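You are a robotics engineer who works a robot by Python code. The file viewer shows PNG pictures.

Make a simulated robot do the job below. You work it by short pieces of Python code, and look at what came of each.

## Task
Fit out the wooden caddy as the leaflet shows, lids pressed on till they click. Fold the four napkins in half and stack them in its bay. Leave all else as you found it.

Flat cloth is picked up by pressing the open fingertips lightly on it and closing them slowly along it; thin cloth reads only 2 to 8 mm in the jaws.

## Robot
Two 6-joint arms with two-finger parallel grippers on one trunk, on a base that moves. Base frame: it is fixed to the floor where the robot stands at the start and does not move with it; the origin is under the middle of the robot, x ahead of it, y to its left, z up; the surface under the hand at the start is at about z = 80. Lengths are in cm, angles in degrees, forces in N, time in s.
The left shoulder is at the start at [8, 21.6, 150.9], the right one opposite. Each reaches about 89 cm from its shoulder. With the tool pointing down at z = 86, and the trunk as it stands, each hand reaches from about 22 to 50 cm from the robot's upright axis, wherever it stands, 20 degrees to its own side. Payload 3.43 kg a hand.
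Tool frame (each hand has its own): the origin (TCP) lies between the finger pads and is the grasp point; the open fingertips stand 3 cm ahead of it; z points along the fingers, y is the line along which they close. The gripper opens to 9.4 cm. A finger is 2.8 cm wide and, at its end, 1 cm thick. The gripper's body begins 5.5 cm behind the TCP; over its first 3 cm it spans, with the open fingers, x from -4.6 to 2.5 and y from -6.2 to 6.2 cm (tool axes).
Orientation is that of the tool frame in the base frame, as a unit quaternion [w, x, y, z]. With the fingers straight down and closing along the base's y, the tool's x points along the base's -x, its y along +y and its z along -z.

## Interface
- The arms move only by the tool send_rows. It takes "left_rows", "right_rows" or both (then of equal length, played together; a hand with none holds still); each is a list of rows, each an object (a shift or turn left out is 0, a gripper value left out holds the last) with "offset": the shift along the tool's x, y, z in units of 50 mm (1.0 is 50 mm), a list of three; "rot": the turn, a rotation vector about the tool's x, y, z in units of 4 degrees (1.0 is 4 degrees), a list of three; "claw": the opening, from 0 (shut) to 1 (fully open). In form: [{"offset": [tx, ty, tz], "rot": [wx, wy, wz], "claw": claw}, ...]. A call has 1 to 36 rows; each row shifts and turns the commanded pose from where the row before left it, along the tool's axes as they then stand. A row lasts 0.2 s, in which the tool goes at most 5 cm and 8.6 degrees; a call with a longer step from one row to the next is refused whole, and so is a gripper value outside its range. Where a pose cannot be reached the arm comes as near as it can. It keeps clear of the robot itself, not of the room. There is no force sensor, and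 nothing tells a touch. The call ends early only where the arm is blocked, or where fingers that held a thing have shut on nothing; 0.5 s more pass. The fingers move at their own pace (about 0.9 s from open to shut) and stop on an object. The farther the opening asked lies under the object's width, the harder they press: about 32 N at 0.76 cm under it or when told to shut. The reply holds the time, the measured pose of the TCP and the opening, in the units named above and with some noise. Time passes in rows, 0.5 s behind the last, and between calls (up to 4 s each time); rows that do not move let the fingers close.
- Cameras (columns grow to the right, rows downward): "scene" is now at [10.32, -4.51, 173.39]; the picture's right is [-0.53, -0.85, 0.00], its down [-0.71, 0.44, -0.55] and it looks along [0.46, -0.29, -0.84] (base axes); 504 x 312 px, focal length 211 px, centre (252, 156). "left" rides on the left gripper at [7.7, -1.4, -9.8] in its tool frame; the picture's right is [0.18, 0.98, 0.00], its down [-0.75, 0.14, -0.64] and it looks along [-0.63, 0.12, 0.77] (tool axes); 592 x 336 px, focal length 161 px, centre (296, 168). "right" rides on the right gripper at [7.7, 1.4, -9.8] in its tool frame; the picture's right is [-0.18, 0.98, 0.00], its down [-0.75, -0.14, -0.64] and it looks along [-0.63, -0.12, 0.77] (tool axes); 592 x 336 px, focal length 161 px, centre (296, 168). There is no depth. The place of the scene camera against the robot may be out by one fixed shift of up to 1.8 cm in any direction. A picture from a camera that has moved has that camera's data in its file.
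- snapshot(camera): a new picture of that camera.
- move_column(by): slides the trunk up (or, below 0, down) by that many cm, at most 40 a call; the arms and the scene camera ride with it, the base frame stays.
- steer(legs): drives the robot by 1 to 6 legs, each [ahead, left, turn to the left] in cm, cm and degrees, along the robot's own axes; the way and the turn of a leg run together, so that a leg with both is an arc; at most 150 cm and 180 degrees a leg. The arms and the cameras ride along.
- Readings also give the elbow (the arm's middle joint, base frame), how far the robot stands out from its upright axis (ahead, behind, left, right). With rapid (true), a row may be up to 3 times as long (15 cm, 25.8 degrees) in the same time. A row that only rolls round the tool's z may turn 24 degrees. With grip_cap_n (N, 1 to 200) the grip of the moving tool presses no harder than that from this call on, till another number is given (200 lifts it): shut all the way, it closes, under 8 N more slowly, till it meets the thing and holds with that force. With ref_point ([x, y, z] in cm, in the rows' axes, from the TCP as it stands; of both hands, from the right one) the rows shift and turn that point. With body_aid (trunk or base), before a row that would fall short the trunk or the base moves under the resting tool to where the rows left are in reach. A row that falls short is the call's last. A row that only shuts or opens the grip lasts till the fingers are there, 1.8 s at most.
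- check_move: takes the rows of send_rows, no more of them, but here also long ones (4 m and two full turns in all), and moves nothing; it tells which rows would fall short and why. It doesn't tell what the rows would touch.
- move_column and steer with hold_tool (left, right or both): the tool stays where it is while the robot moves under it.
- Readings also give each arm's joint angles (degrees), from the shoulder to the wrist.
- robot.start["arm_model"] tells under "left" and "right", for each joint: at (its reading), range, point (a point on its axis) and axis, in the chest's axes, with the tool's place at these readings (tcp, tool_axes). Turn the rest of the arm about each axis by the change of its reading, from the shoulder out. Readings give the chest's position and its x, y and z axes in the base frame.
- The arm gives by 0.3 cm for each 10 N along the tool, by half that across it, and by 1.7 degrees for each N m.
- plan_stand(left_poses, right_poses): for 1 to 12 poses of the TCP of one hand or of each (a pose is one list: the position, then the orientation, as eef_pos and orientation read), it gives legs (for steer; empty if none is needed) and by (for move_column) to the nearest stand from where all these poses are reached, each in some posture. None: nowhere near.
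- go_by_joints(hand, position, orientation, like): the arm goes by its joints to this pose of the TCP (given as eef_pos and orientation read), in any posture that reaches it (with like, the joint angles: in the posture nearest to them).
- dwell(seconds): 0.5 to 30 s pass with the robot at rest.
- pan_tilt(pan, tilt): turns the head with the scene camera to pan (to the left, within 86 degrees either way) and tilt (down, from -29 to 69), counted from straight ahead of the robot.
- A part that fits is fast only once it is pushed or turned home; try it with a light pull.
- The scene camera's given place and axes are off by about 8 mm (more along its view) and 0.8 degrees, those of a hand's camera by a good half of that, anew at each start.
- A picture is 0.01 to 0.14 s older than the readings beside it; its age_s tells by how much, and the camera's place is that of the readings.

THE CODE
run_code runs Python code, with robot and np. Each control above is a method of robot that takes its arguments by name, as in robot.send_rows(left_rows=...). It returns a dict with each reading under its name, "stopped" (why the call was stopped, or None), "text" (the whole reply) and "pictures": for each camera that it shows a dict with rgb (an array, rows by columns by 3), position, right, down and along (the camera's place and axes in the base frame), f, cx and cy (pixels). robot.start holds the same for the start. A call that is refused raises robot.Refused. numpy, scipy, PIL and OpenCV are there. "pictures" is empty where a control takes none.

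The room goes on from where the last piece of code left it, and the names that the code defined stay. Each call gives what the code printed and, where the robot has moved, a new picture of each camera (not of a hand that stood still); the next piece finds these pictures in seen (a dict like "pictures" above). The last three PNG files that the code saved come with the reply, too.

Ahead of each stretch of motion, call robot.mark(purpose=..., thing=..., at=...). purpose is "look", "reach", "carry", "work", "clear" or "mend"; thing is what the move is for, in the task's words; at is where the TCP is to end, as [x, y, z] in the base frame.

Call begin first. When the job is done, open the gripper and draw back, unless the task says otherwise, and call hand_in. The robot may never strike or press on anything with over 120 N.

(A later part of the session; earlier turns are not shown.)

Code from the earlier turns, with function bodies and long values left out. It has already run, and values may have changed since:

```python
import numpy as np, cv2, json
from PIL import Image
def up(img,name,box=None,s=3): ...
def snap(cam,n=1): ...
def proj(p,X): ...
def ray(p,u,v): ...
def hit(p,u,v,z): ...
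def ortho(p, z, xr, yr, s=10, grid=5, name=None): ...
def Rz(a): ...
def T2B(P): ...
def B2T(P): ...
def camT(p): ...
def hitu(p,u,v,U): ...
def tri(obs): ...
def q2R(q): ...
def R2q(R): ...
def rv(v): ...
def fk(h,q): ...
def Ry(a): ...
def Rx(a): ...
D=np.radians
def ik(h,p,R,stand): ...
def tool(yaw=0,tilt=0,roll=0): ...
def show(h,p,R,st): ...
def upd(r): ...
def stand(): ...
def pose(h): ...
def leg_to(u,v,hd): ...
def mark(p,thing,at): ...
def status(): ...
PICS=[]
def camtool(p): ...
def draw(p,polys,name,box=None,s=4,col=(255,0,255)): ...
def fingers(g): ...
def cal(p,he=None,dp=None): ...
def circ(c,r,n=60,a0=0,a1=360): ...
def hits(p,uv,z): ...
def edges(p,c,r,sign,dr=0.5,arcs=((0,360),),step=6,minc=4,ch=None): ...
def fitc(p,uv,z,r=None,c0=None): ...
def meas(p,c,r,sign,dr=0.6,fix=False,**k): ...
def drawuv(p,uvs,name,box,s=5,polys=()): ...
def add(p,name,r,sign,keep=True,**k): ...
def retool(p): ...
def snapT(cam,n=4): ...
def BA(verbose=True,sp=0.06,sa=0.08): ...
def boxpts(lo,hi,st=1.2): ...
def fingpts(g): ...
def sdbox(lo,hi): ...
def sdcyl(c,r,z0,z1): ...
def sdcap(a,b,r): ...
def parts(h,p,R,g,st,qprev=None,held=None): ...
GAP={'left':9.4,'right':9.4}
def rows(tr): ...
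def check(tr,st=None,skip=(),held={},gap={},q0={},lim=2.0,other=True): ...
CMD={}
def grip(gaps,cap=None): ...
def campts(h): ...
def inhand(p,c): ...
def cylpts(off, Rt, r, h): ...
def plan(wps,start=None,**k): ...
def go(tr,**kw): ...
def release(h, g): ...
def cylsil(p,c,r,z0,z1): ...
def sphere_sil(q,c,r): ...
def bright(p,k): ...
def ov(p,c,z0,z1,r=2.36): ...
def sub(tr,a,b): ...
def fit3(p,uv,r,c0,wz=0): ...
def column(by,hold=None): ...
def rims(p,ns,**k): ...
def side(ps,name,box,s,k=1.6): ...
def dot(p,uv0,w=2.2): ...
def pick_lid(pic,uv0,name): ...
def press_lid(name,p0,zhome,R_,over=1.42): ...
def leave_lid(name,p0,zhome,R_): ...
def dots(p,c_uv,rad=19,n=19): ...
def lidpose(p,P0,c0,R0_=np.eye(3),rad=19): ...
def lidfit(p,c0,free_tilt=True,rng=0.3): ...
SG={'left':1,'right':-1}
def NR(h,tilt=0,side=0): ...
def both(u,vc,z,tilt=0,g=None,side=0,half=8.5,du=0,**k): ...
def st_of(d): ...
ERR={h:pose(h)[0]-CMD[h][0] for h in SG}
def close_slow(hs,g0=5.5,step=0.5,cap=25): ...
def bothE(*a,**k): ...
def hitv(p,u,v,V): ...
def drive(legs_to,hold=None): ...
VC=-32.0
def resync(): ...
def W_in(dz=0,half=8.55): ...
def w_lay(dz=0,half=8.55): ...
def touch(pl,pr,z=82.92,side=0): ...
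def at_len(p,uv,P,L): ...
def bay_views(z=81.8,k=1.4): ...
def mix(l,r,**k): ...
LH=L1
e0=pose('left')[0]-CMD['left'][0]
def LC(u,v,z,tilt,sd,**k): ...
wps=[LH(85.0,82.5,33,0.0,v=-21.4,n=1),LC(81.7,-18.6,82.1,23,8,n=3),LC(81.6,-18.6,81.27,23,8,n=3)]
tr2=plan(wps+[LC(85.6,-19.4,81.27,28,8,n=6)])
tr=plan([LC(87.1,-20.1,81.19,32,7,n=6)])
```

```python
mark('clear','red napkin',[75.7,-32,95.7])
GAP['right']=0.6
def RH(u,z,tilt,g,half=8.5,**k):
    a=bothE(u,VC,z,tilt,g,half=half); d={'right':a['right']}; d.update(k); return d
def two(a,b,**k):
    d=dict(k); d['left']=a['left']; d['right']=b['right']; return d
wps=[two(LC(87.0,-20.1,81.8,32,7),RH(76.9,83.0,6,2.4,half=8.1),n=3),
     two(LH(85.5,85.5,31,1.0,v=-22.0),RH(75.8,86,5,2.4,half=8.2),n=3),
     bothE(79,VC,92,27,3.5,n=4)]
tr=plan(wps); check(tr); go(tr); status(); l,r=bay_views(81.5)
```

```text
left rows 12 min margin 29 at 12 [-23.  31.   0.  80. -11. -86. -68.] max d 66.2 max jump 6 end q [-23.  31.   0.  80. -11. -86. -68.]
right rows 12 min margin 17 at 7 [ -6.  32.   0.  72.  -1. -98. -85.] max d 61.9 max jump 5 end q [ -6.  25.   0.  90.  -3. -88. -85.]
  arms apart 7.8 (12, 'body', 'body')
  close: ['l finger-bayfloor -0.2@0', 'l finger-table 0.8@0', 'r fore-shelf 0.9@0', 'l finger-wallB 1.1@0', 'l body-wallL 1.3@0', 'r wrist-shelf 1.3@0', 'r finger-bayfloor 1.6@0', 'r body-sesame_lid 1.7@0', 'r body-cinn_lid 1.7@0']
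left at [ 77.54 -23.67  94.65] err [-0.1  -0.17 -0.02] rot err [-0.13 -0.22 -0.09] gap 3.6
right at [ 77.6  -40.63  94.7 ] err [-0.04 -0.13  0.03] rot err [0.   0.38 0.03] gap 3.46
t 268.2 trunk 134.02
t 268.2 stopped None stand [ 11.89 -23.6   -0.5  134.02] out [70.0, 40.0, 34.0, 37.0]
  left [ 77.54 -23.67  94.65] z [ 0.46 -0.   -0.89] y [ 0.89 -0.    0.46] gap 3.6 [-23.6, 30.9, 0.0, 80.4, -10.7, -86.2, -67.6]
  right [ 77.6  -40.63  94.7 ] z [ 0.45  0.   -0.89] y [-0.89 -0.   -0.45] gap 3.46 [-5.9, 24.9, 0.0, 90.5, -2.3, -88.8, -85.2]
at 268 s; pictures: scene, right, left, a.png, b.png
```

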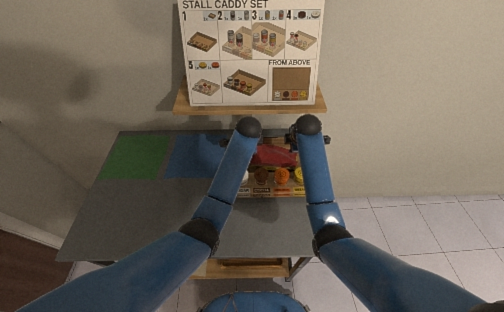

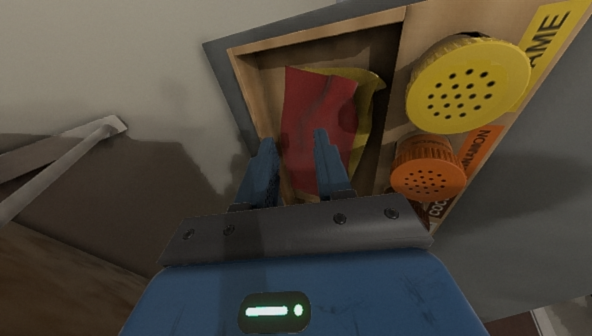

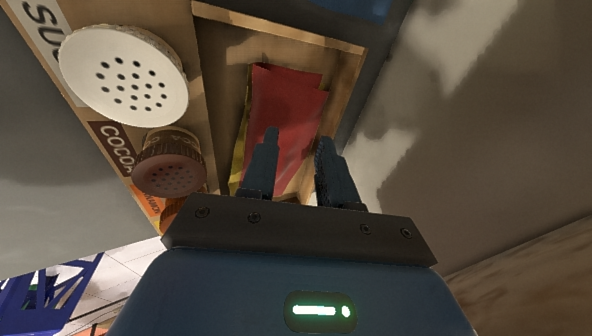

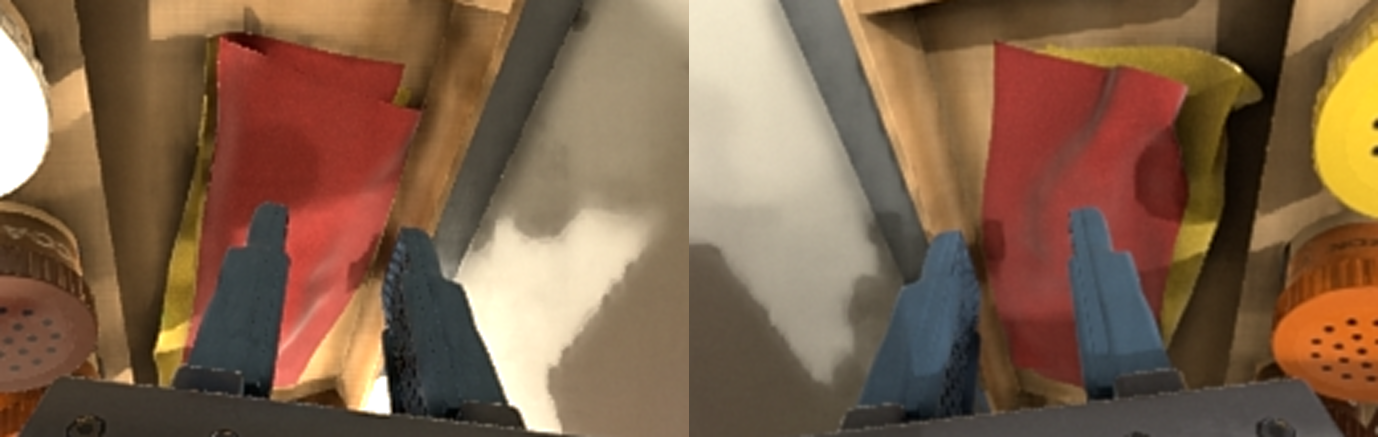

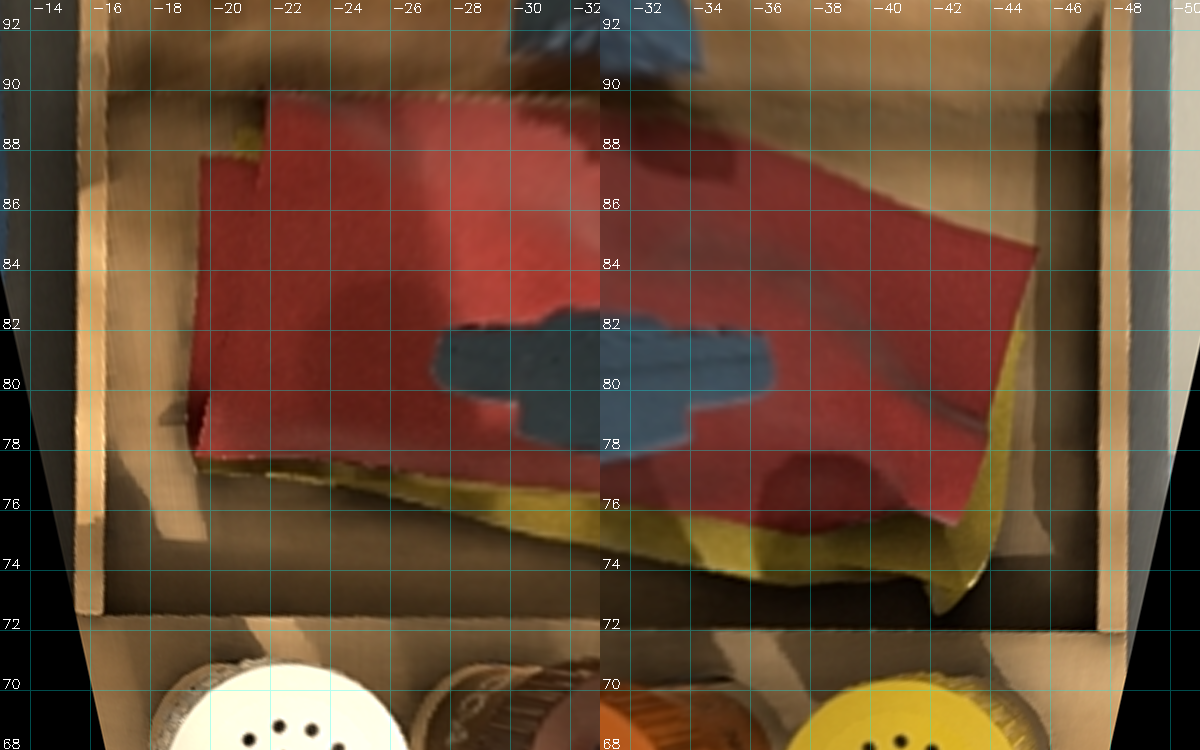

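```python
for p in PICS[-75:]:
    print(p['id'],p['cam'],np.round(p['position'],1),np.round(p['stand'],1),p.get('gap'))
```

```text
71 right [ 54.7 -16.2  92.9] [ 12.5 -18.4   4.1 134. ] 0.21
72 scene [ 24.7 -17.6 157.4] [ 12.5 -18.4   4.1 134. ] None
73 left [ 49.   16.3 104.1] [ 12.6 -18.4   4.1 134. ] 0.17
74 right [ 48.8 -16.2 104. ] [ 12.6 -18.4   4.1 134. ] 0.21
75 scene [ 24.8 -17.5 157.3] [ 12.6 -18.4   4.1 134. ] None
76 left [ 76.6 -15.7  99.2] [ 12.8 -23.5   1.4 134. ] 0.21
77 right [ 76.5 -48.2  99.1] [ 12.8 -23.5   1.4 134. ] 0.21
78 scene [ 25.1 -23.2 157.3] [ 12.8 -23.5   1.4 134. ] None
79 left [ 73.7 -15.7  94.8] [ 12.7 -23.5   1.4 134. ] 0.17
80 right [ 73.6 -48.3  94.8] [ 12.7 -23.5   1.4 134. ] 0.21
81 scene [ 25.1 -23.3 157.3] [ 12.7 -23.5   1.4 134. ] None
82 right [ 73.6 -48.3  94.8] [ 12.7 -23.5   1.4 134. ] 0.21
83 scene [ 25.1 -23.3 157.3] [ 12.7 -23.5   1.4 134. ] None
84 left [ 70.4 -15.7 104. ] [ 12.8 -23.5   1.4 134. ] 3.39
85 right [ 70.3 -48.3 104. ] [ 12.8 -23.5   1.4 134. ] 3.39
86 scene [ 25.1 -23.3 157.3] [ 12.8 -23.5   1.4 134. ] None
87 left [ 70.4 -15.7 104. ] [ 12.8 -23.5   1.4 134. ] 3.39
88 right [ 70.3 -48.3 104. ] [ 12.8 -23.5   1.4 134. ] 3.39
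89 left [ 70.1  25.7 104. ] [ 12.3  20.   -0.7 134. ] 3.39
90 right [ 68.9  -6.8 104. ] [ 12.3  20.   -0.7 134. ] 3.39
91 left [55.5 44.3 94.8] [ 12.2  19.9  -0.7 134. ] 5.49
92 right [54.6 11.8 94.8] [ 12.2  19.9  -0.7 134. ] 5.49
93 left [55.6 44.3 93. ] [ 12.2  19.9  -0.7 134. ] 0.0
94 right [54.8 11.8 92.9] [ 12.2  19.9  -0.7 134. ] 0.21
95 left [55.7 44.3 94.4] [ 12.3  19.9  -0.7 134. ] 5.98
96 right [54.8 11.7 95.4] [ 12.3  19.9  -0.7 134. ] 0.17
97 scene [ 24.5  19.7 157.3] [ 12.3  19.9  -0.7 134. ] None
98 left [55.7 43.7 93. ] [ 12.2  19.9  -0.7 134. ] 0.17
99 right [54.7 11.7 95.4] [ 12.2  19.9  -0.7 134. ] 0.17
100 left [ 49.   43.9 104.1] [ 12.2  19.9  -0.7 134. ] 0.17
101 right [ 49.   11.7 104.1] [ 12.2  19.9  -0.7 134. ] 0.17
102 scene [ 24.5  19.7 157.3] [ 12.2  19.9  -0.7 134. ] None
103 right [ 49.   11.7 104.1] [ 12.2  19.9  -0.7 134. ] 0.17
104 left [ 49.   43.9 104.1] [ 12.2  19.9  -0.7 134. ] 0.17
105 left [ 75.5 -16.1  99.6] [ 11.9 -23.6  -0.5 134. ] 0.21
106 right [ 75.3 -48.3  99.3] [ 11.9 -23.6  -0.5 134. ] 0.21
107 scene [ 24.2 -23.7 157.3] [ 11.9 -23.6  -0.5 134. ] None
108 left [ 73.6 -16.1  95.8] [ 11.9 -23.6  -0.5 134. ] 0.17
109 right [ 73.4 -48.2  95.6] [ 11.9 -23.6  -0.5 134. ] 0.17
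110 left [ 75.9 -15.8  99.6] [ 11.9 -23.6  -0.5 134. ] 0.21
111 right [ 75.8 -48.   99.4] [ 11.9 -23.6  -0.5 134. ] 0.17
112 left [ 74.9 -15.8  95.6] [ 11.9 -23.6  -0.5 134. ] 0.17
113 right [ 74.9 -47.9  95.4] [ 11.9 -23.6  -0.5 134. ] 0.17
114 left [ 74.9 -15.8  95.6] [ 11.9 -23.6  -0.5 134. ] 0.17
115 right [ 74.9 -47.9  95.4] [ 11.9 -23.6  -0.5 134. ] 0.17
116 left [ 74.3 -15.9  95.5] [ 11.9 -23.6  -0.5 134. ] 0.17
117 right [ 74.3 -47.9  95.5] [ 11.9 -23.6  -0.5 134. ] 0.17
118 left [ 74.6 -15.9  95.7] [ 11.9 -23.6  -0.5 134. ] 2.48
119 right [ 74.3 -47.9  95.4] [ 11.9 -23.6  -0.5 134. ] 0.17
120 left [ 75.2 -15.8  94.6] [ 11.9 -23.6  -0.5 134. ] 3.5
121 right [ 74.3 -47.9  95.4] [ 11.9 -23.6  -0.5 134. ] 0.17
122 left [ 74.9 -15.9  94.5] [ 11.9 -23.6  -0.5 134. ] 2.38
123 right [ 74.4 -47.9  95.4] [ 11.9 -23.6  -0.5 134. ] 0.17
124 left [ 77.  -16.5  93.6] [ 11.9 -23.6  -0.5 134. ] 0.0
125 right [ 74.4 -47.9  95.4] [ 11.9 -23.6  -0.5 134. ] 0.17
126 left [ 77.  -16.5  93. ] [ 11.9 -23.6  -0.5 134. ] 0.0
127 right [ 74.3 -47.9  95.4] [ 11.9 -23.6  -0.5 134. ] 0.17
128 left [ 75.7 -16.   93.2] [ 11.9 -23.6  -0.5 134. ] 0.0
129 right [ 74.4 -47.9  95.4] [ 11.9 -23.6  -0.5 134. ] 0.17
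130 left [ 74.5 -15.5  93. ] [ 11.9 -23.6  -0.5 134. ] 0.0
131 right [ 74.3 -47.9  95.4] [ 11.9 -23.6  -0.5 134. ] 0.17
132 left [ 79.3 -15.5  91.3] [ 11.9 -23.6  -0.5 134. ] 0.0
133 right [ 74.3 -47.9  95.4] [ 11.9 -23.6  -0.5 134. ] 0.17
134 left [ 77.3 -14.4  91.2] [ 11.9 -23.6  -0.5 134. ] 0.0
135 right [ 74.3 -47.9  95.4] [ 11.9 -23.6  -0.5 134. ] 0.17
136 left [ 76.6 -13.9  91.5] [ 11.9 -23.6  -0.5 134. ] 0.0
137 right [ 74.3 -47.9  95.4] [ 11.9 -23.6  -0.5 134. ] 0.17
138 left [ 76.3 -10.5  91.9] [ 11.9 -23.6  -0.5 134. ] 0.0
139 right [ 74.3 -47.9  95.4] [ 11.9 -23.6  -0.5 134. ] 0.17
140 left [ 78.6 -11.3  91.5] [ 11.8 -23.6  -0.5 134. ] 0.0
141 right [ 74.3 -47.9  95.5] [ 11.8 -23.6  -0.5 134. ] 0.17
142 left [ 80.2 -12.2  91.1] [ 11.8 -23.6  -0.5 134. ] 0.0
143 right [ 74.3 -47.9  95.5] [ 11.8 -23.6  -0.5 134. ] 0.17
144 left [ 71.8 -15.9 102.8] [ 11.9 -23.6  -0.5 134. ] 3.6
145 right [ 71.9 -48.3 102.8] [ 11.9 -23.6  -0.5 134. ] 3.46
at 268 s; pictures: none, as the robot has not moved
```

```python
def pair(i,j,z=81.4,k=1.4,s=22):
    ia=ortho(bright(PICS[i],k),z,(70,92),(-33,-14),s,grid=2); ib=ortho(bright(PICS[j],k),z,(70,92),(-50,-31),s,grid=2)
    return np.hstack([ia,ib])
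Image.fromarray(np.vstack([pair(79,80),pair(87,88)])).save('a.png')
Image.fromarray(np.vstack([np.hstack([draw(bright(PICS[i],1.5),[],None,(170,40,430,215),2.5) for i in ij]) for ij in((73,74),(76,77))])).save('b.png')
Image.fromarray(np.hstack([draw(bright(PICS[144],1.5),[],None,(210,45,350,205),5),draw(bright(PICS[145],1.5),[],None,(260,45,400,205),5)])).save('c.png')
```

```text
at 268 s; pictures: a.png, b.png, c.png
```

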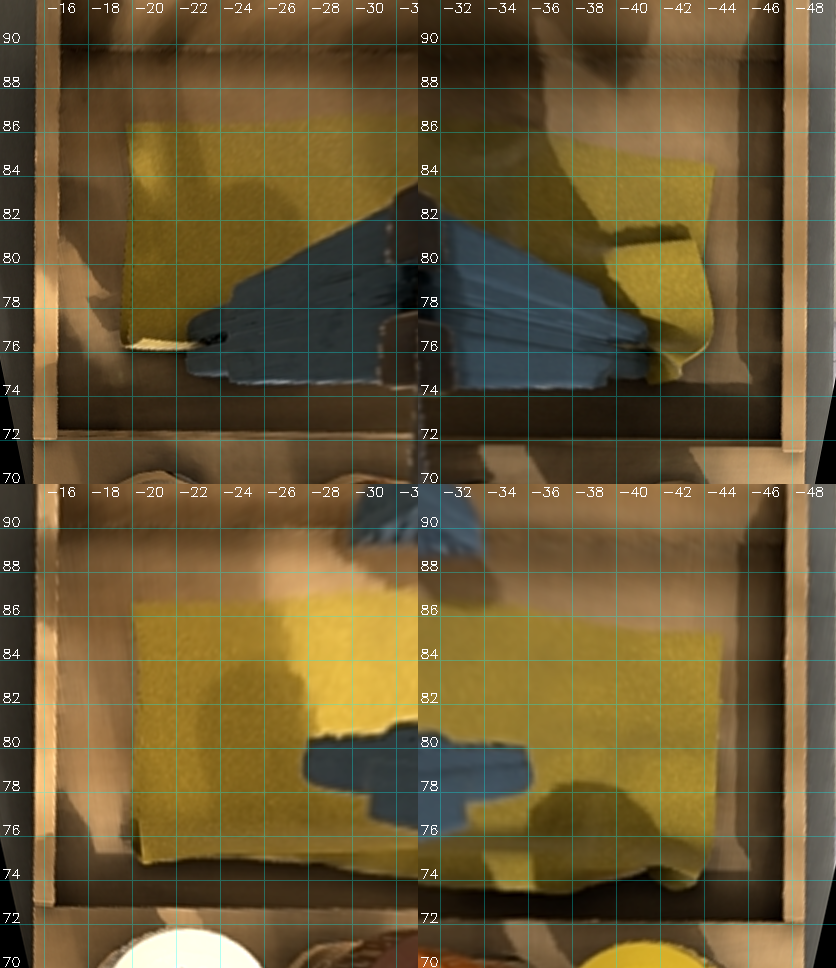

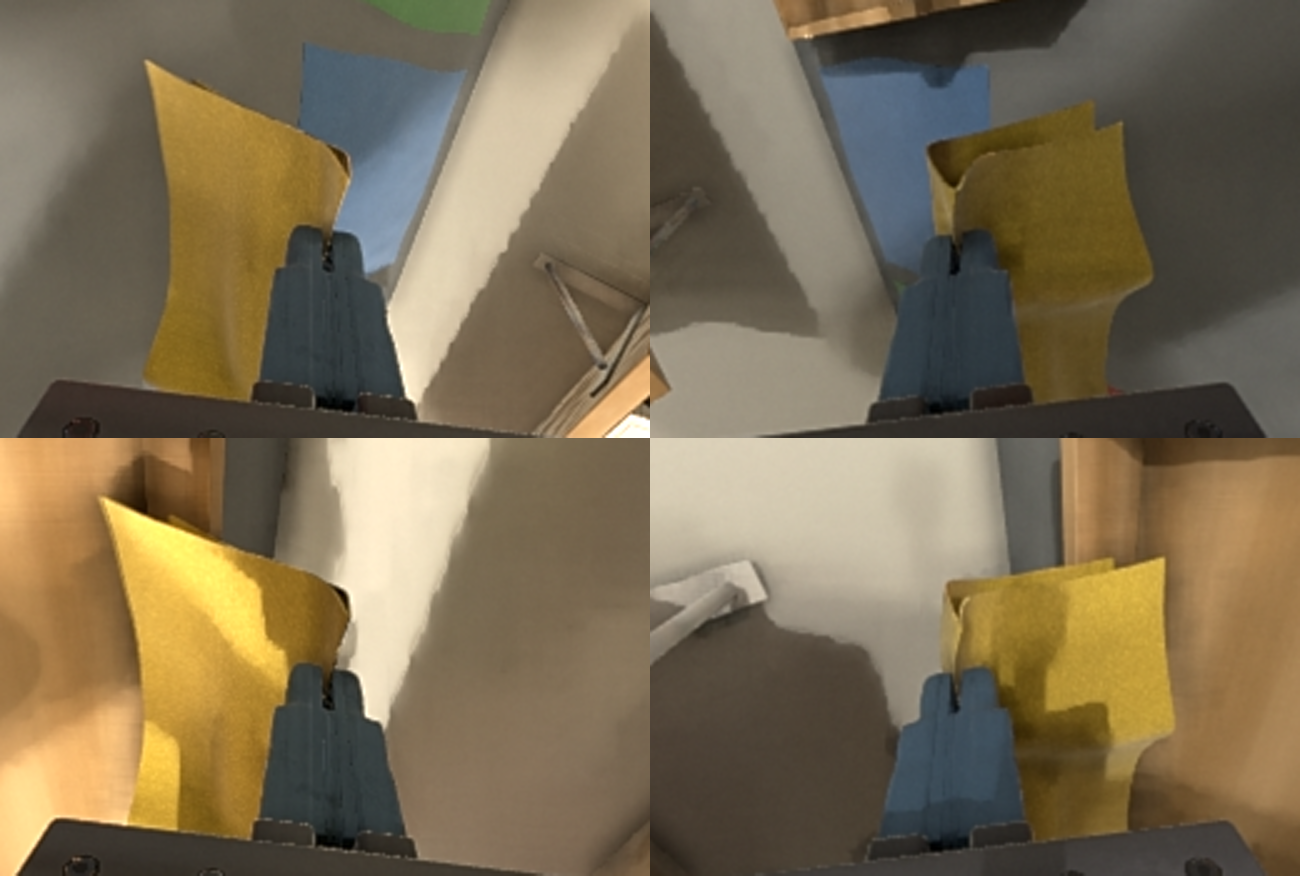

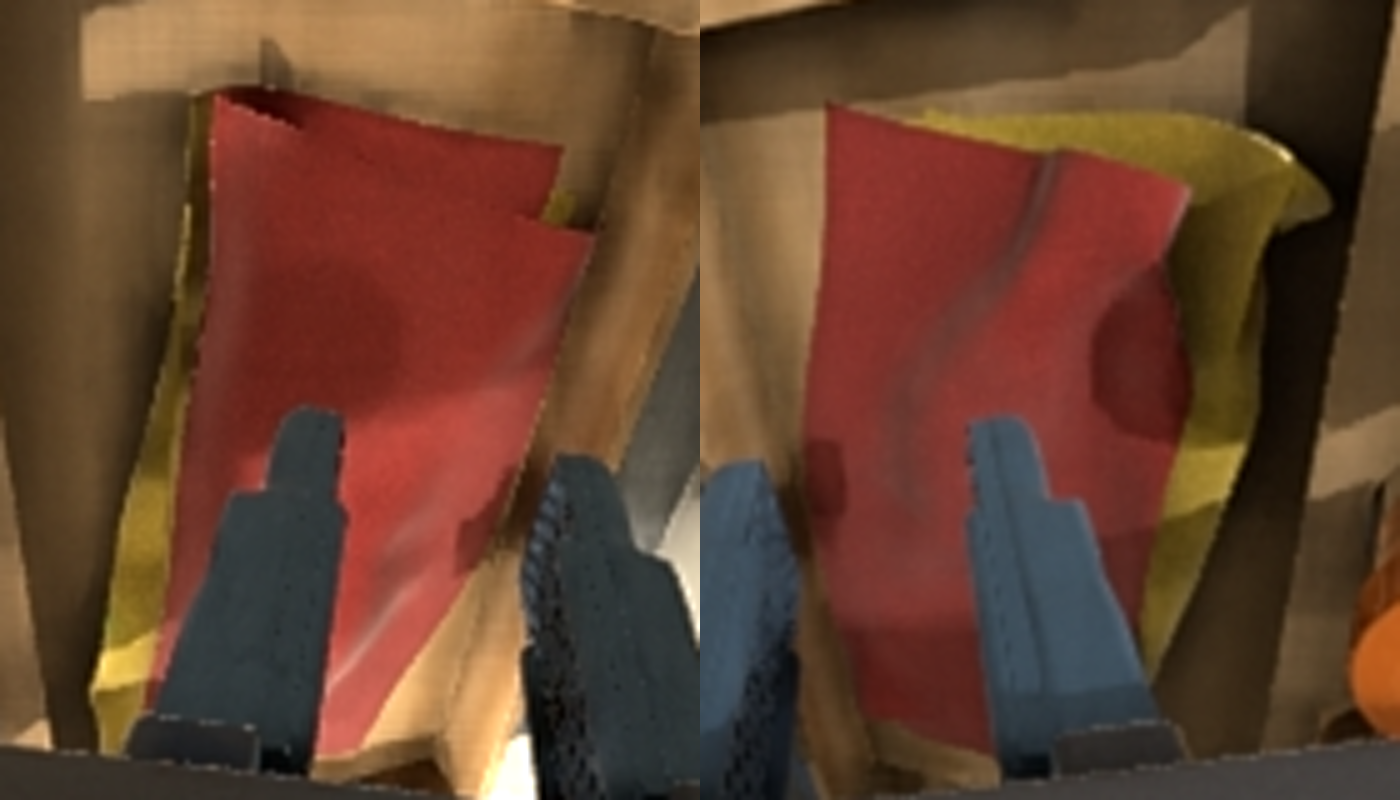

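```python
tr={h:[(*pose(h),GAP[h])] for h in SG}
mark('reach','blue napkin',[77.6,-10,94.7])
drive((11.9,-2.0,0.0)); resync(); status()
l=snapT('left'); r=snapT('right'); s=snapT('scene')
ia=ortho(bright(l,1.4),80.2,(66,101),(-18,18),16,grid=2); ib=ortho(bright(s,1.4),80.2,(66,101),(-18,18),16,grid=2)
Image.fromarray(np.hstack([ia,ib])).save('a.png')
```

```text
t 270.5 stopped None stand [ 11.89  -1.64   0.17 134.02] out [70.0, 40.0, 36.0, 36.0]
  left [77.55 -0.95 94.61] z [ 0.46  0.   -0.89] y [0.89 0.01 0.46] gap 3.6 [-23.6, 30.9, 0.0, 80.4, -10.7, -86.1, -67.6]
  right [ 77.79 -17.91  94.7 ] z [ 0.45  0.01 -0.89] y [-0.89 -0.01 -0.45] gap 3.46 [-5.9, 24.9, 0.0, 90.5, -2.4, -88.8, -85.2]
{'left': array([-0.09, -0.18, -0.06]), 'right': array([-0.05, -0.14,  0.03])}
t 270.5 stopped None stand [ 11.89  -1.64   0.17 134.02] out [70.0, 40.0, 36.0, 36.0]
  left [77.55 -0.95 94.61] z [ 0.46  0.   -0.89] y [0.89 0.01 0.46] gap 3.6 [-23.6, 30.9, 0.0, 80.4, -10.7, -86.1, -67.6]
  right [ 77.79 -17.91  94.7 ] z [ 0.45  0.01 -0.89] y [-0.89 -0.01 -0.45] gap 3.46 [-5.9, 24.9, 0.0, 90.5, -2.4, -88.8, -85.2]
at 271 s; pictures: scene, right, left, a.png
```

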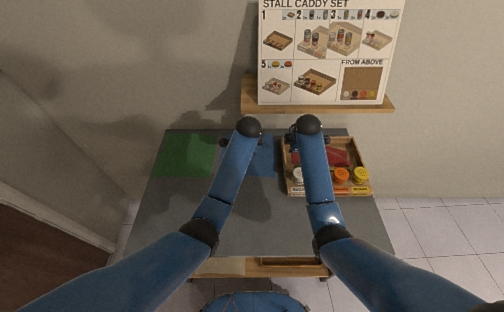

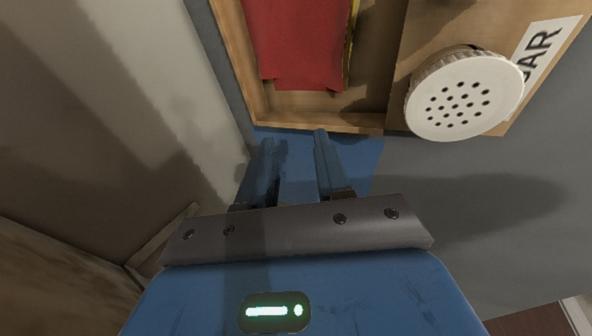

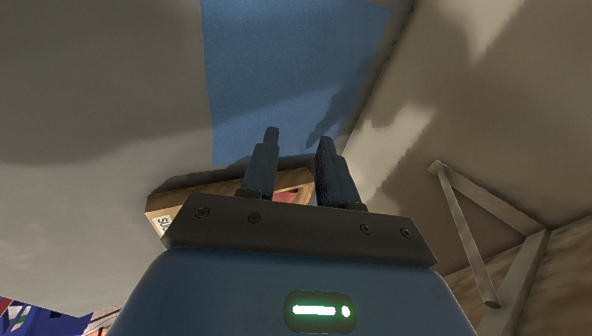

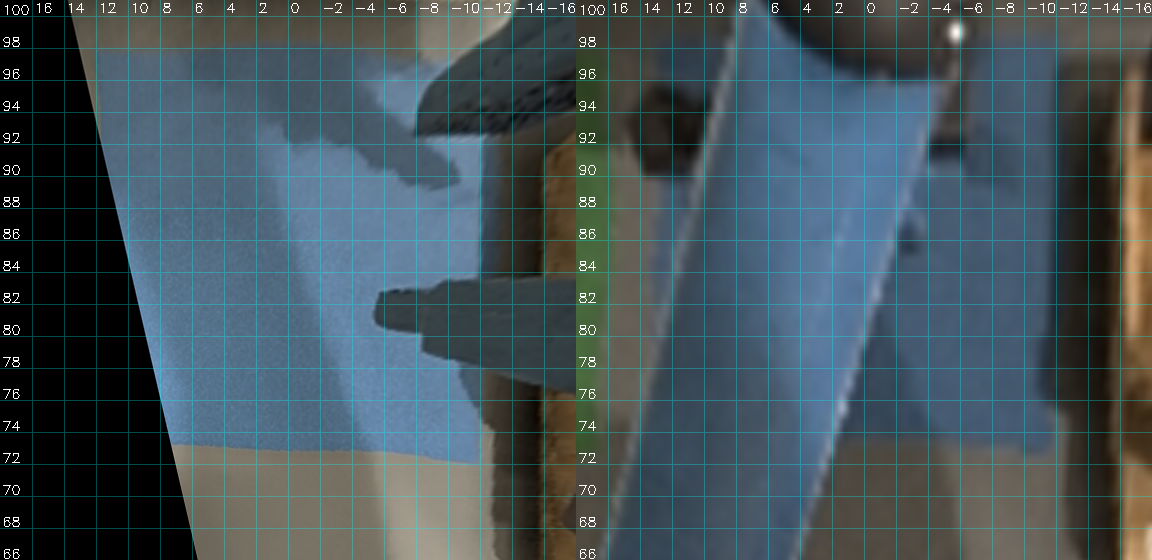

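```python
def duo(pl,pr,z,tilt=0,g=None,**k):
    d=dict(k)
    for h,p in(('left',pl),('right',pr)):
        R=NR(h,tilt,0); q=np.array([p[0],p[1],z])-3*R[:,2]-ERR[h]
        d[h]=(q,R) if g is None else (q,R,g)
    return d
PL=np.array([77.2,8.7]); PR=np.array([76.2,-8.3])
wps=[duo(PL+[0,-2.5],PR+[0,-2.5],88,16,4.8),duo(PL,PR,83.2,3.5,5.5),duo(PL,PR,80.9,0,5.5,v=1.0)]
tr=plan(wps); check(tr)
dd=np.array([-9.0,0])
tr2=plan(wps+[duo(PL,PR,80.05),duo(PL+dd,PR+dd,80.05,v=1.6),duo(PL+dd,PR+dd,81.5),duo(PL+[-1,0],PR+[-0.7,0],81.2)]); check(tr2)
```

```text
left rows 9 min margin 23 at 4 [-14.  32.   0.  73.  -3. -92. -76.] max d 65.6 max jump 9 end q [-11.  42.   0.  46.  -0. -87. -79.]
right rows 9 min margin 21 at 4 [-14.  30.   0.  77.  -3. -94. -76.] max d 65.3 max jump 11 end q [-15.  41.   0.  47.  -0. -88. -75.]
  arms apart 7.8 (0, 'body', 'body')
  close: ['r fore-shelf 0.6@7', 'l finger-table 0.7@9', 'r finger-table 0.7@9', 'r wrist-shelf 1.0@7']
left rows 17 min margin 15 at 14 [ -13.   25.    0.   74.    0. -100.  -77.] max d 65.3 max jump 10 end q [-11.  39.   0.  51.   0. -90. -79.]
right rows 17 min margin 15 at 14 [ -17.   25.    0.   75.   -0. -100.  -73.] max d 65.0 max jump 12 end q [-15.  39.   0.  51.  -0. -90. -75.]
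  arms apart 7.8 (0, 'body', 'body')
  close: ['l finger-table -0.2@9', 'r finger-table -0.2@9', 'r fore-shelf 0.6@6', 'r wrist-shelf 1.0@6']
at 271 s; pictures: none, as the robot has not moved
```

```python
status()
PL=np.array([77.0,8.7]); PR=np.array([75.9,-8.3])
wps=[duo(PL+[0,-2.5],PR+[0,-2.5],88,18,4.8),duo(PL,PR,83.2,6,5.5),duo(PL,PR,80.9,0,5.5,v=1.0,n=3)]
tr=plan(wps); check(tr)
mark('reach','blue napkin',[76.5,0.2,83.1]); go(tr)
touch(PL,PR,z=83.02)
l=snapT('left'); r=snapT('right')
ia=ortho(bright(l,1.4),80.2,(66,101),(0,18),16,grid=2); ib=ortho(bright(r,1.4),80.2,(66,101),(-18,0),16,grid=2)
Image.fromarray(np.hstack([ia,ib])).save('a.png')
```

```text
t 270.5 stopped None stand [ 11.89  -1.64   0.17 134.02] out [70.0, 40.0, 36.0, 36.0]
  left [77.55 -0.95 94.61] z [ 0.46  0.   -0.89] y [0.89 0.01 0.46] gap 3.6 [-23.6, 30.9, 0.0, 80.4, -10.7, -86.1, -67.6]
  right [ 77.79 -17.91  94.7 ] z [ 0.45  0.01 -0.89] y [-0.89 -0.01 -0.45] gap 3.46 [-5.9, 24.9, 0.0, 90.5, -2.4, -88.8, -85.2]
left rows 9 min margin 24 at 4 [-14.  31.   0.  74.  -3. -91. -77.] max d 65.4 max jump 10 end q [-11.  41.   0.  47.   0. -88. -79.]
right rows 9 min margin 22 at 4 [-15.  29.   0.  77.  -3. -93. -76.] max d 65.1 max jump 11 end q [-15.  40.   0.  48.   0. -89. -75.]
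  arms apart 7.8 (0, 'body', 'body')
  close: ['l finger-table 0.7@9', 'r finger-table 0.7@9', 'r fore-shelf 1.0@9', 'r wrist-shelf 1.4@9']
left at [77.03  8.57 83.93] err [ 0.03 -0.13  0.03] rot err [ 0.18 -0.14  0.01] gap 5.39
right at [75.82 -8.42 83.92] err [-0.08 -0.12  0.02] rot err [ 0.02 -0.16  0.07] gap 5.35
t 272.8 trunk 134.02
left at [76.94  8.69 83.16] err [-0.03 -0.14  0.17] rot err [ 0.18 -0.14  0.01] gap 5.39
right at [75.92 -8.29 83.16] err [-0.07 -0.11  0.16] rot err [ 0.02 -0.16  0.07] gap 5.35
t 273.6 trunk 134.03
give {'left': array([-0.06, -0.01,  0.14]), 'right': array([0.02, 0.01, 0.14])}
at 274 s; pictures: scene, right, left, a.png
```

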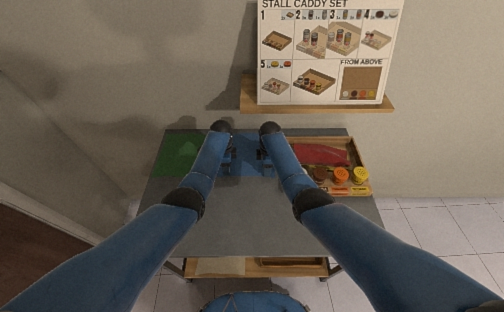

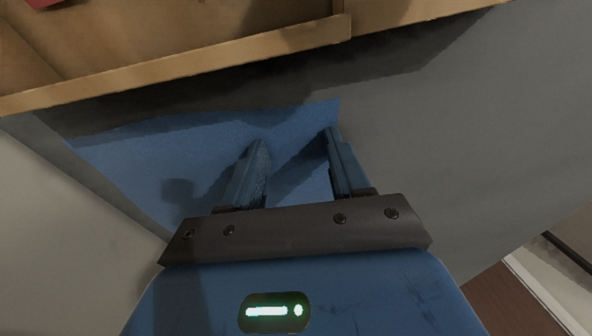

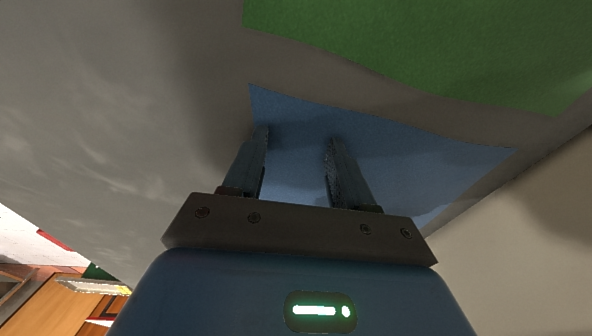

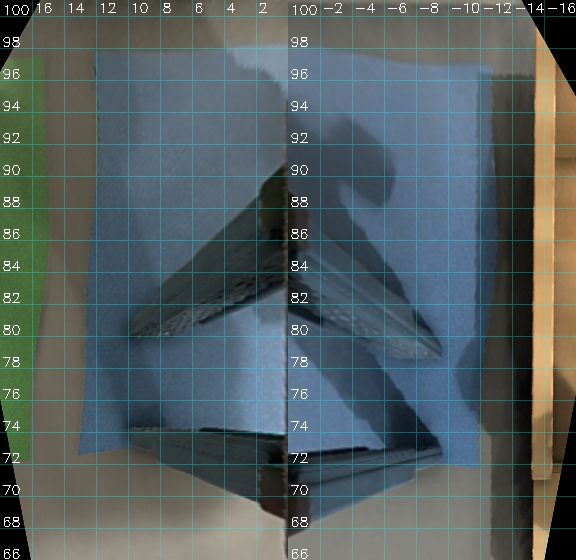

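```python
dd=np.array([-9.0,0]); QL=np.array([76.5,8.6]); QR=np.array([75.65,-8.4])
mark('work','blue napkin',[67.5,0.2,83.1])
tr=plan([duo(PL+dd,PR+dd,80.02,v=1.5)]); check(tr); go(tr)
mark('reach','blue napkin',[76.1,0.1,83.9])
tr=plan([duo(PL+dd+[0.1,0],PR+dd+[0.1,0],81.2,n=1),duo(QL-[1.5,0],QR-[1.5,0],81.7,v=2.5),duo(QL,QR,80.9,n=2)]); check(tr); go(tr)
l=snapT('left'); r=snapT('right')
ia=ortho(bright(l,1.4),80.2,(60,92),(-2,16),26,grid=2); ib=ortho(bright(r,1.4),80.2,(60,92),(-16,2),26,grid=2)
Image.fromarray(np.hstack([ia,ib])).save('a.png')
```

```text
left rows 8 min margin 16 at 8 [-13.  23.   0.  76.   0. -99. -77.] max d 65.8 max jump 6 end q [-13.  23.   0.  76.   0. -99. -77.]
right rows 8 min margin 16 at 8 [-18.  23.   0.  76.  -0. -99. -72.] max d 65.7 max jump 6 end q [-18.  23.   0.  76.  -0. -99. -72.]
  arms apart 7.8 (0, 'body', 'body')
  close: ['l finger-table -0.2@0', 'r finger-table -0.2@0', 'r fore-shelf 1.6@0']
left at [68.03  8.7  83.11] err [ 0.06 -0.13  0.12] rot err [ 0.14 -0.39  0.01] gap 5.42
right at [67.   -8.28 83.12] err [ 0.01 -0.11  0.12] rot err [ 0.14 -0.39  0.17] gap 5.35
t 275.6 trunk 134.02
left rows 8 min margin 15 at 2 [ -13.   24.    0.   76.    0. -100.  -77.] max d 64.9 max jump 7 end q [-11.  40.   0.  49.   0. -89. -79.]
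right rows 8 min margin 15 at 2 [ -17.   24.    0.   76.   -0. -100.  -72.] max d 65.0 max jump 7 end q [-15.  40.   0.  49.  -0. -89. -75.]
  arms apart 7.8 (0, 'body', 'body')
  close: ['l finger-table -0.2@0', 'r finger-table -0.2@0', 'r fore-shelf 1.1@8', 'r wrist-shelf 1.5@8']
left at [76.48  8.65 83.86] err [ 0.01 -0.08 -0.01] rot err [0.16 0.02 0.01] gap 5.39
right at [75.73 -8.34 83.91] err [-0.01 -0.07  0.03] rot err [ 0.02 -0.16  0.17] gap 5.6
t 277.6 trunk 134.02
at 278 s; pictures: scene, right, left, a.png
```

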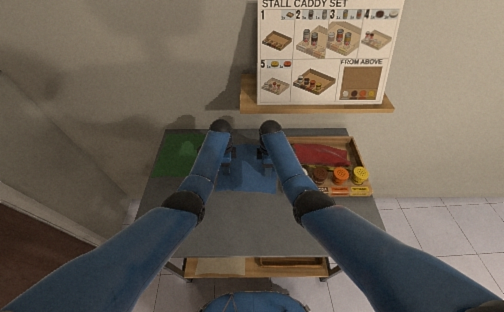

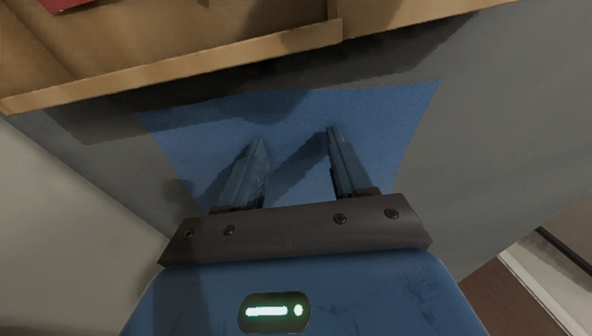

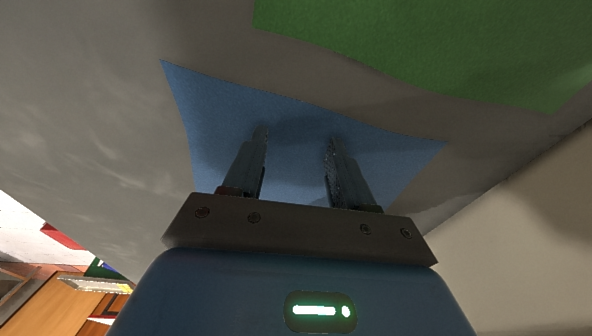

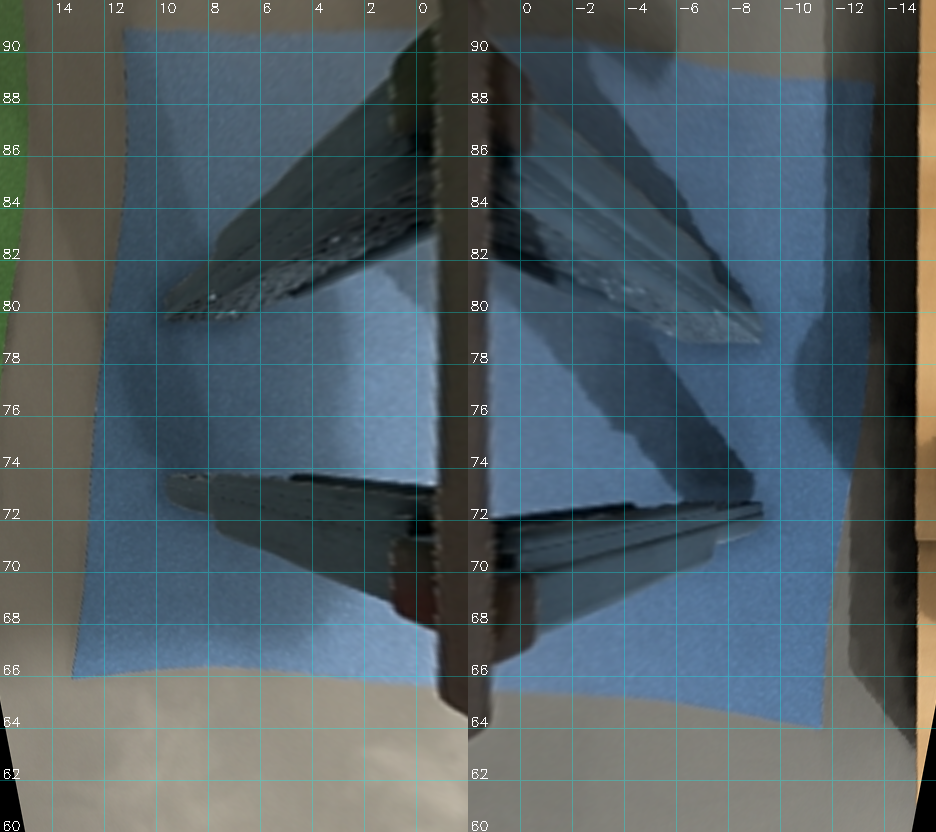

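```python
def duoY(c,half,yaw,z,tilt=0,g=None,**k):
    """c: middle between the two hands' fingertips; yaw of the pair"""
    d=dict(k); Z=Rz(D(yaw))
    for h in SG:
        R=Z@NR(h,tilt,0); q=np.array([c[0],c[1],z])+Z@np.array([0,SG[h]*half,0])-3*R[:,2]-ERR[h]
        d[h]=(q,R) if g is None else (q,R,g)
    return d
for h in SG: ERR[h]=pose(h)[0]-CMD[h][0]
CB=np.array([77.55,-0.18]); YB=-4.6
tr=plan([duoY(CB,8.5,YB,80.6,0,5.5,n=2),duoY(CB,8.5,YB,79.9,0,5.5,n=2)]); check(tr)
print([tr[h][-1][0] for h in SG])
```

```text
left rows 6 min margin 26 at 0 [-11.  40.   0.  49.   0. -89. -79.] max d 66.9 max jump 4 end q [-11.  46.   0.  36.   0. -82. -83.]
right rows 6 min margin 26 at 0 [-15.  40.   0.  49.  -0. -89. -75.] max d 66.3 max jump 3 end q [-14.  43.   0.  41.  -0. -84. -71.]
  arms apart 7.8 (4, 'body', 'body')
  close: ['r finger-table -0.3@6', 'l finger-table -0.3@6', 'r fore-shelf 0.7@3', 'r wrist-shelf 1.1@3']
[array([78.22,  8.38, 82.91]), array([76.87, -8.59, 82.87])]
at 278 s; pictures: none, as the robot has not moved
```

```python
mark('reach','blue napkin',[77.55,-0.2,83.1])
tr=plan([duoY(CB,8.5,YB,80.5,0,5.5,n=2),duoY(CB,8.5,YB,79.9,0,5.5,n=2)]); go(tr)
print('give',{h:pose(h)[0]-CMD[h][0]-ERR[h] for h in SG})
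def nap_views(c,name='a.png',z=80.2):
    l=snapT('left'); r=snapT('right')
    ia=ortho(bright(l,1.4),z,(c[0]-16,c[0]+16),(c[1]-2,c[1]+16),26,grid=2); ib=ortho(bright(r,1.4),z,(c[0]-16,c[0]+16),(c[1]-16,c[1]+2),26,grid=2)
    Image.fromarray(np.hstack([ia,ib])).save(name); return l,r
def close_to(hs,g0,g1,step=0.5,cap=25):
    gs=list(np.arange(g0-step,g1+0.01,-step))+[g1]
    r=upd(robot.send_rows(**{h+'_rows':[{'claw':float(max(g,0)/9.4)} for g in gs] for h in hs},grip_cap_n=cap))
    for h in hs: GAP[h]=g1; print(h,'gap',r[h+'_finger_gap'],pose(h)[0],r['stopped'])
mark('work','blue napkin',[77.55,-0.2,83.1])
close_to(SG,5.5,2.5); l,r=nap_views((77,0)); side([l,r],'b.png',(170,50,430,215),2.65,1.7)
```

```text
left at [78.24  8.28 83.14] err [ 0.02 -0.1   0.23] rot err [0.16 0.02 0.09] gap 5.39
right at [76.9  -8.68 83.14] err [ 0.02 -0.09  0.27] rot err [0.   0.   0.09] gap 5.49
t 279.5 trunk 134.02
give {'left': array([ 0.01, -0.02,  0.24]), 'right': array([ 0.03, -0.02,  0.24])}
left gap 2.45 [78.14  8.26 83.14] None
right gap 2.45 [76.81 -8.65 83.14] None
at 282 s; pictures: scene, right, left, a.png, b.png
```

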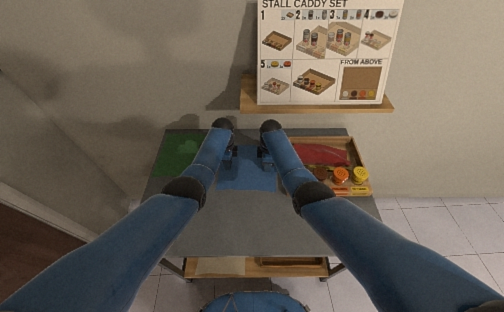

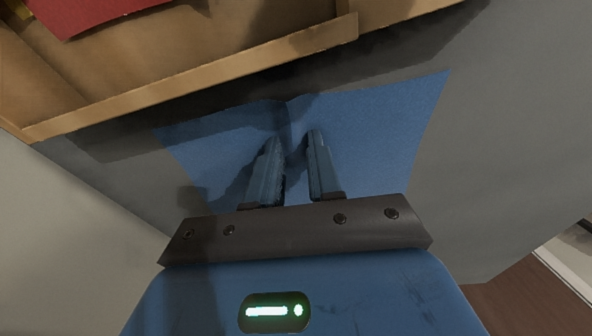

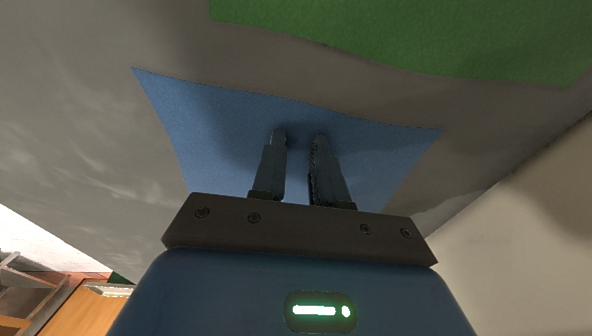

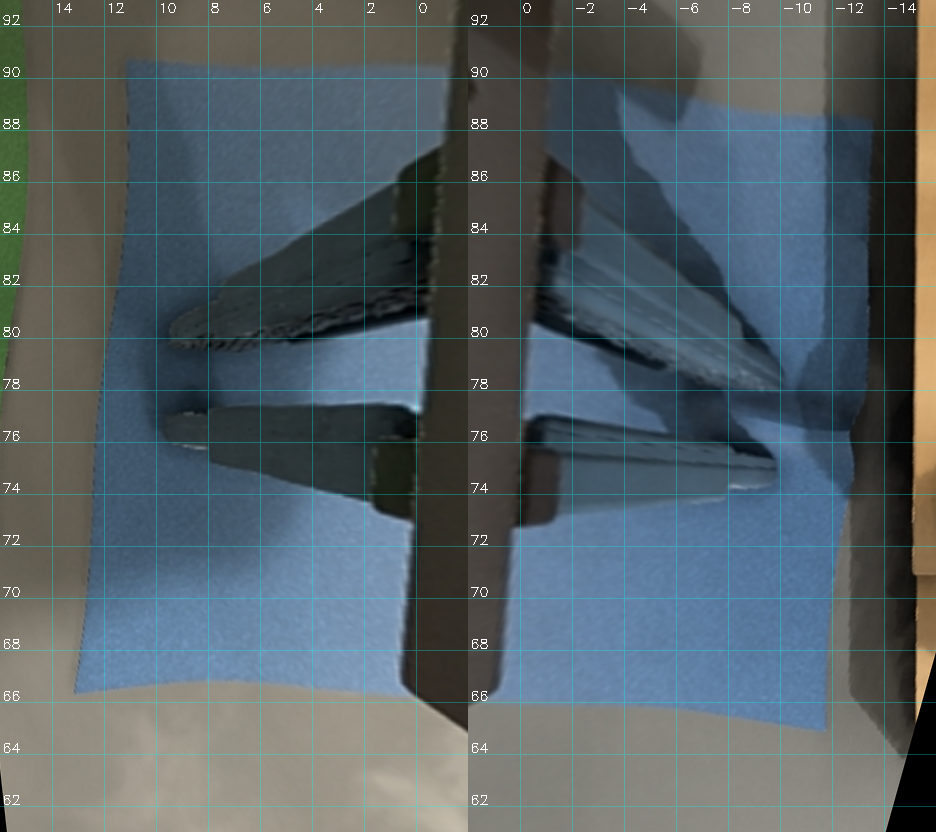

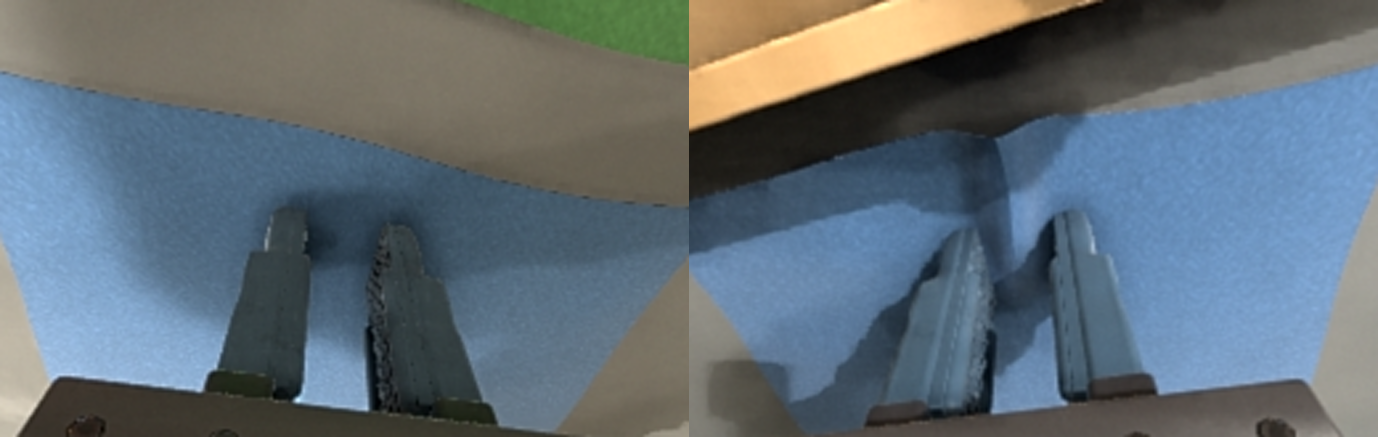

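```python
close_slow(['right'],g0=2.5); l,r=nap_views((77,0)); side([l,r],'b.png',(170,50,430,215),2.65,1.7)
```

```text
right gap 0.17 [76.83 -8.59 83.16] None
at 284 s; pictures: scene, right, a.png, b.png
```

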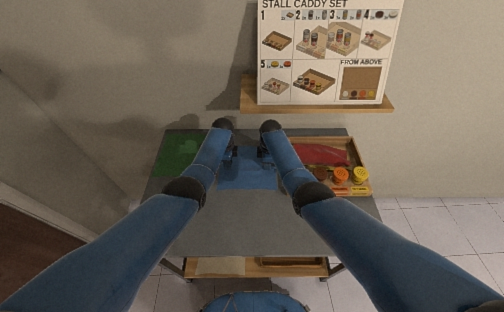

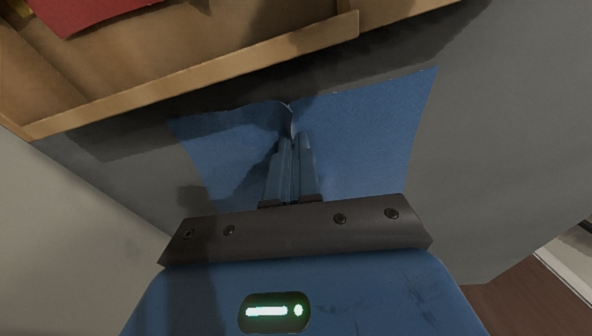

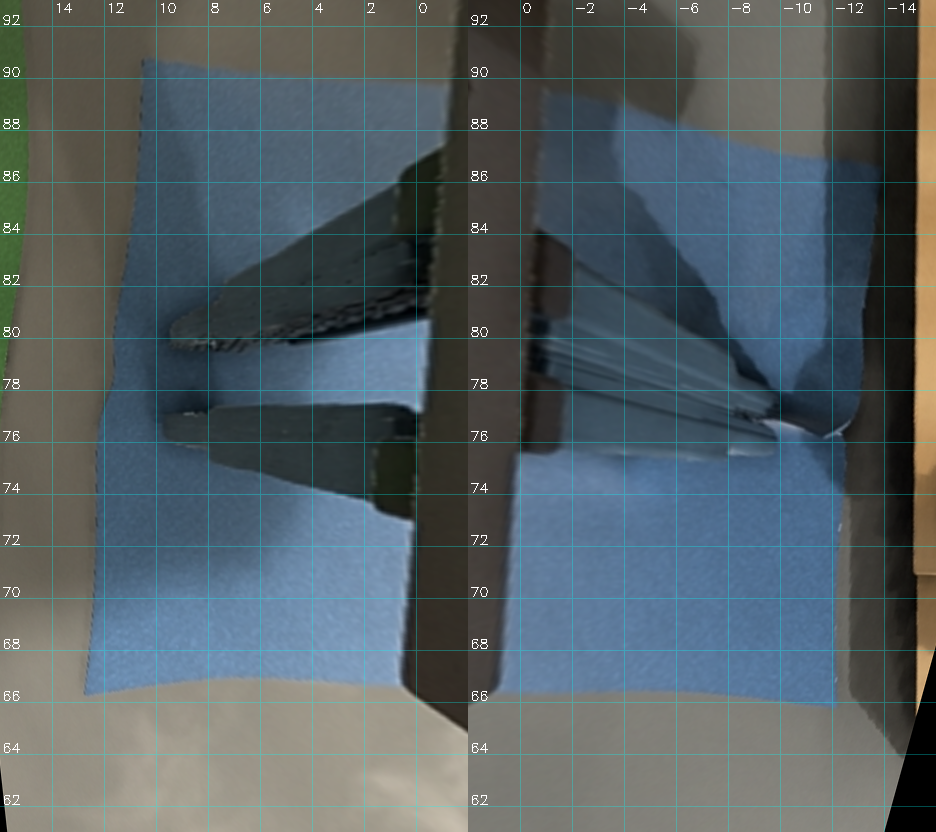

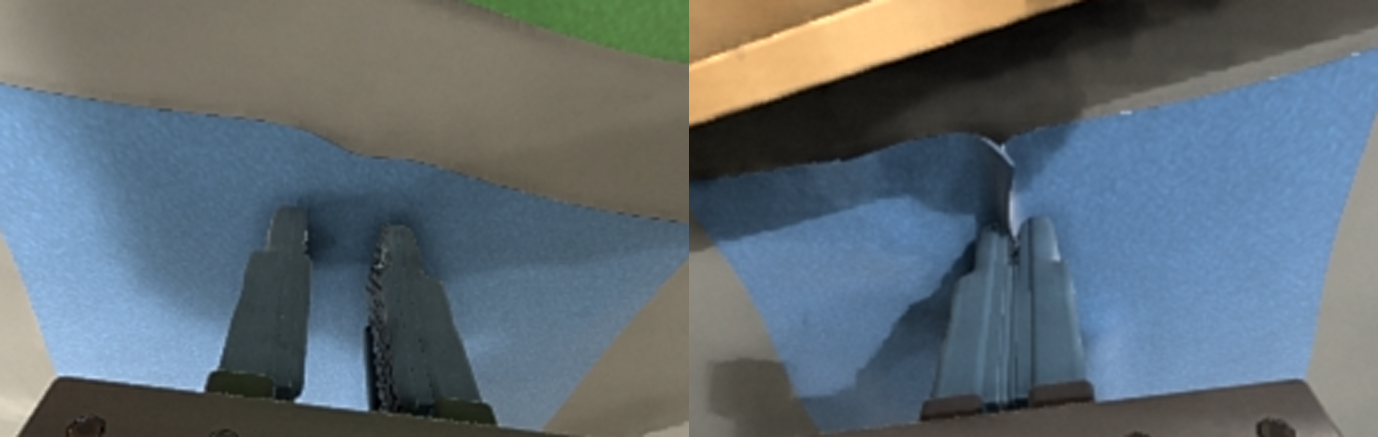

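```python
close_slow(['left'],g0=2.5,step=0.4); l,r=nap_views((77,0)); side([l,r],'b.png',(170,50,430,215),2.65,1.7)
```

```text
left gap 0.0 [78.22  8.24 83.14] None
at 288 s; pictures: scene, left, a.png, b.png
```

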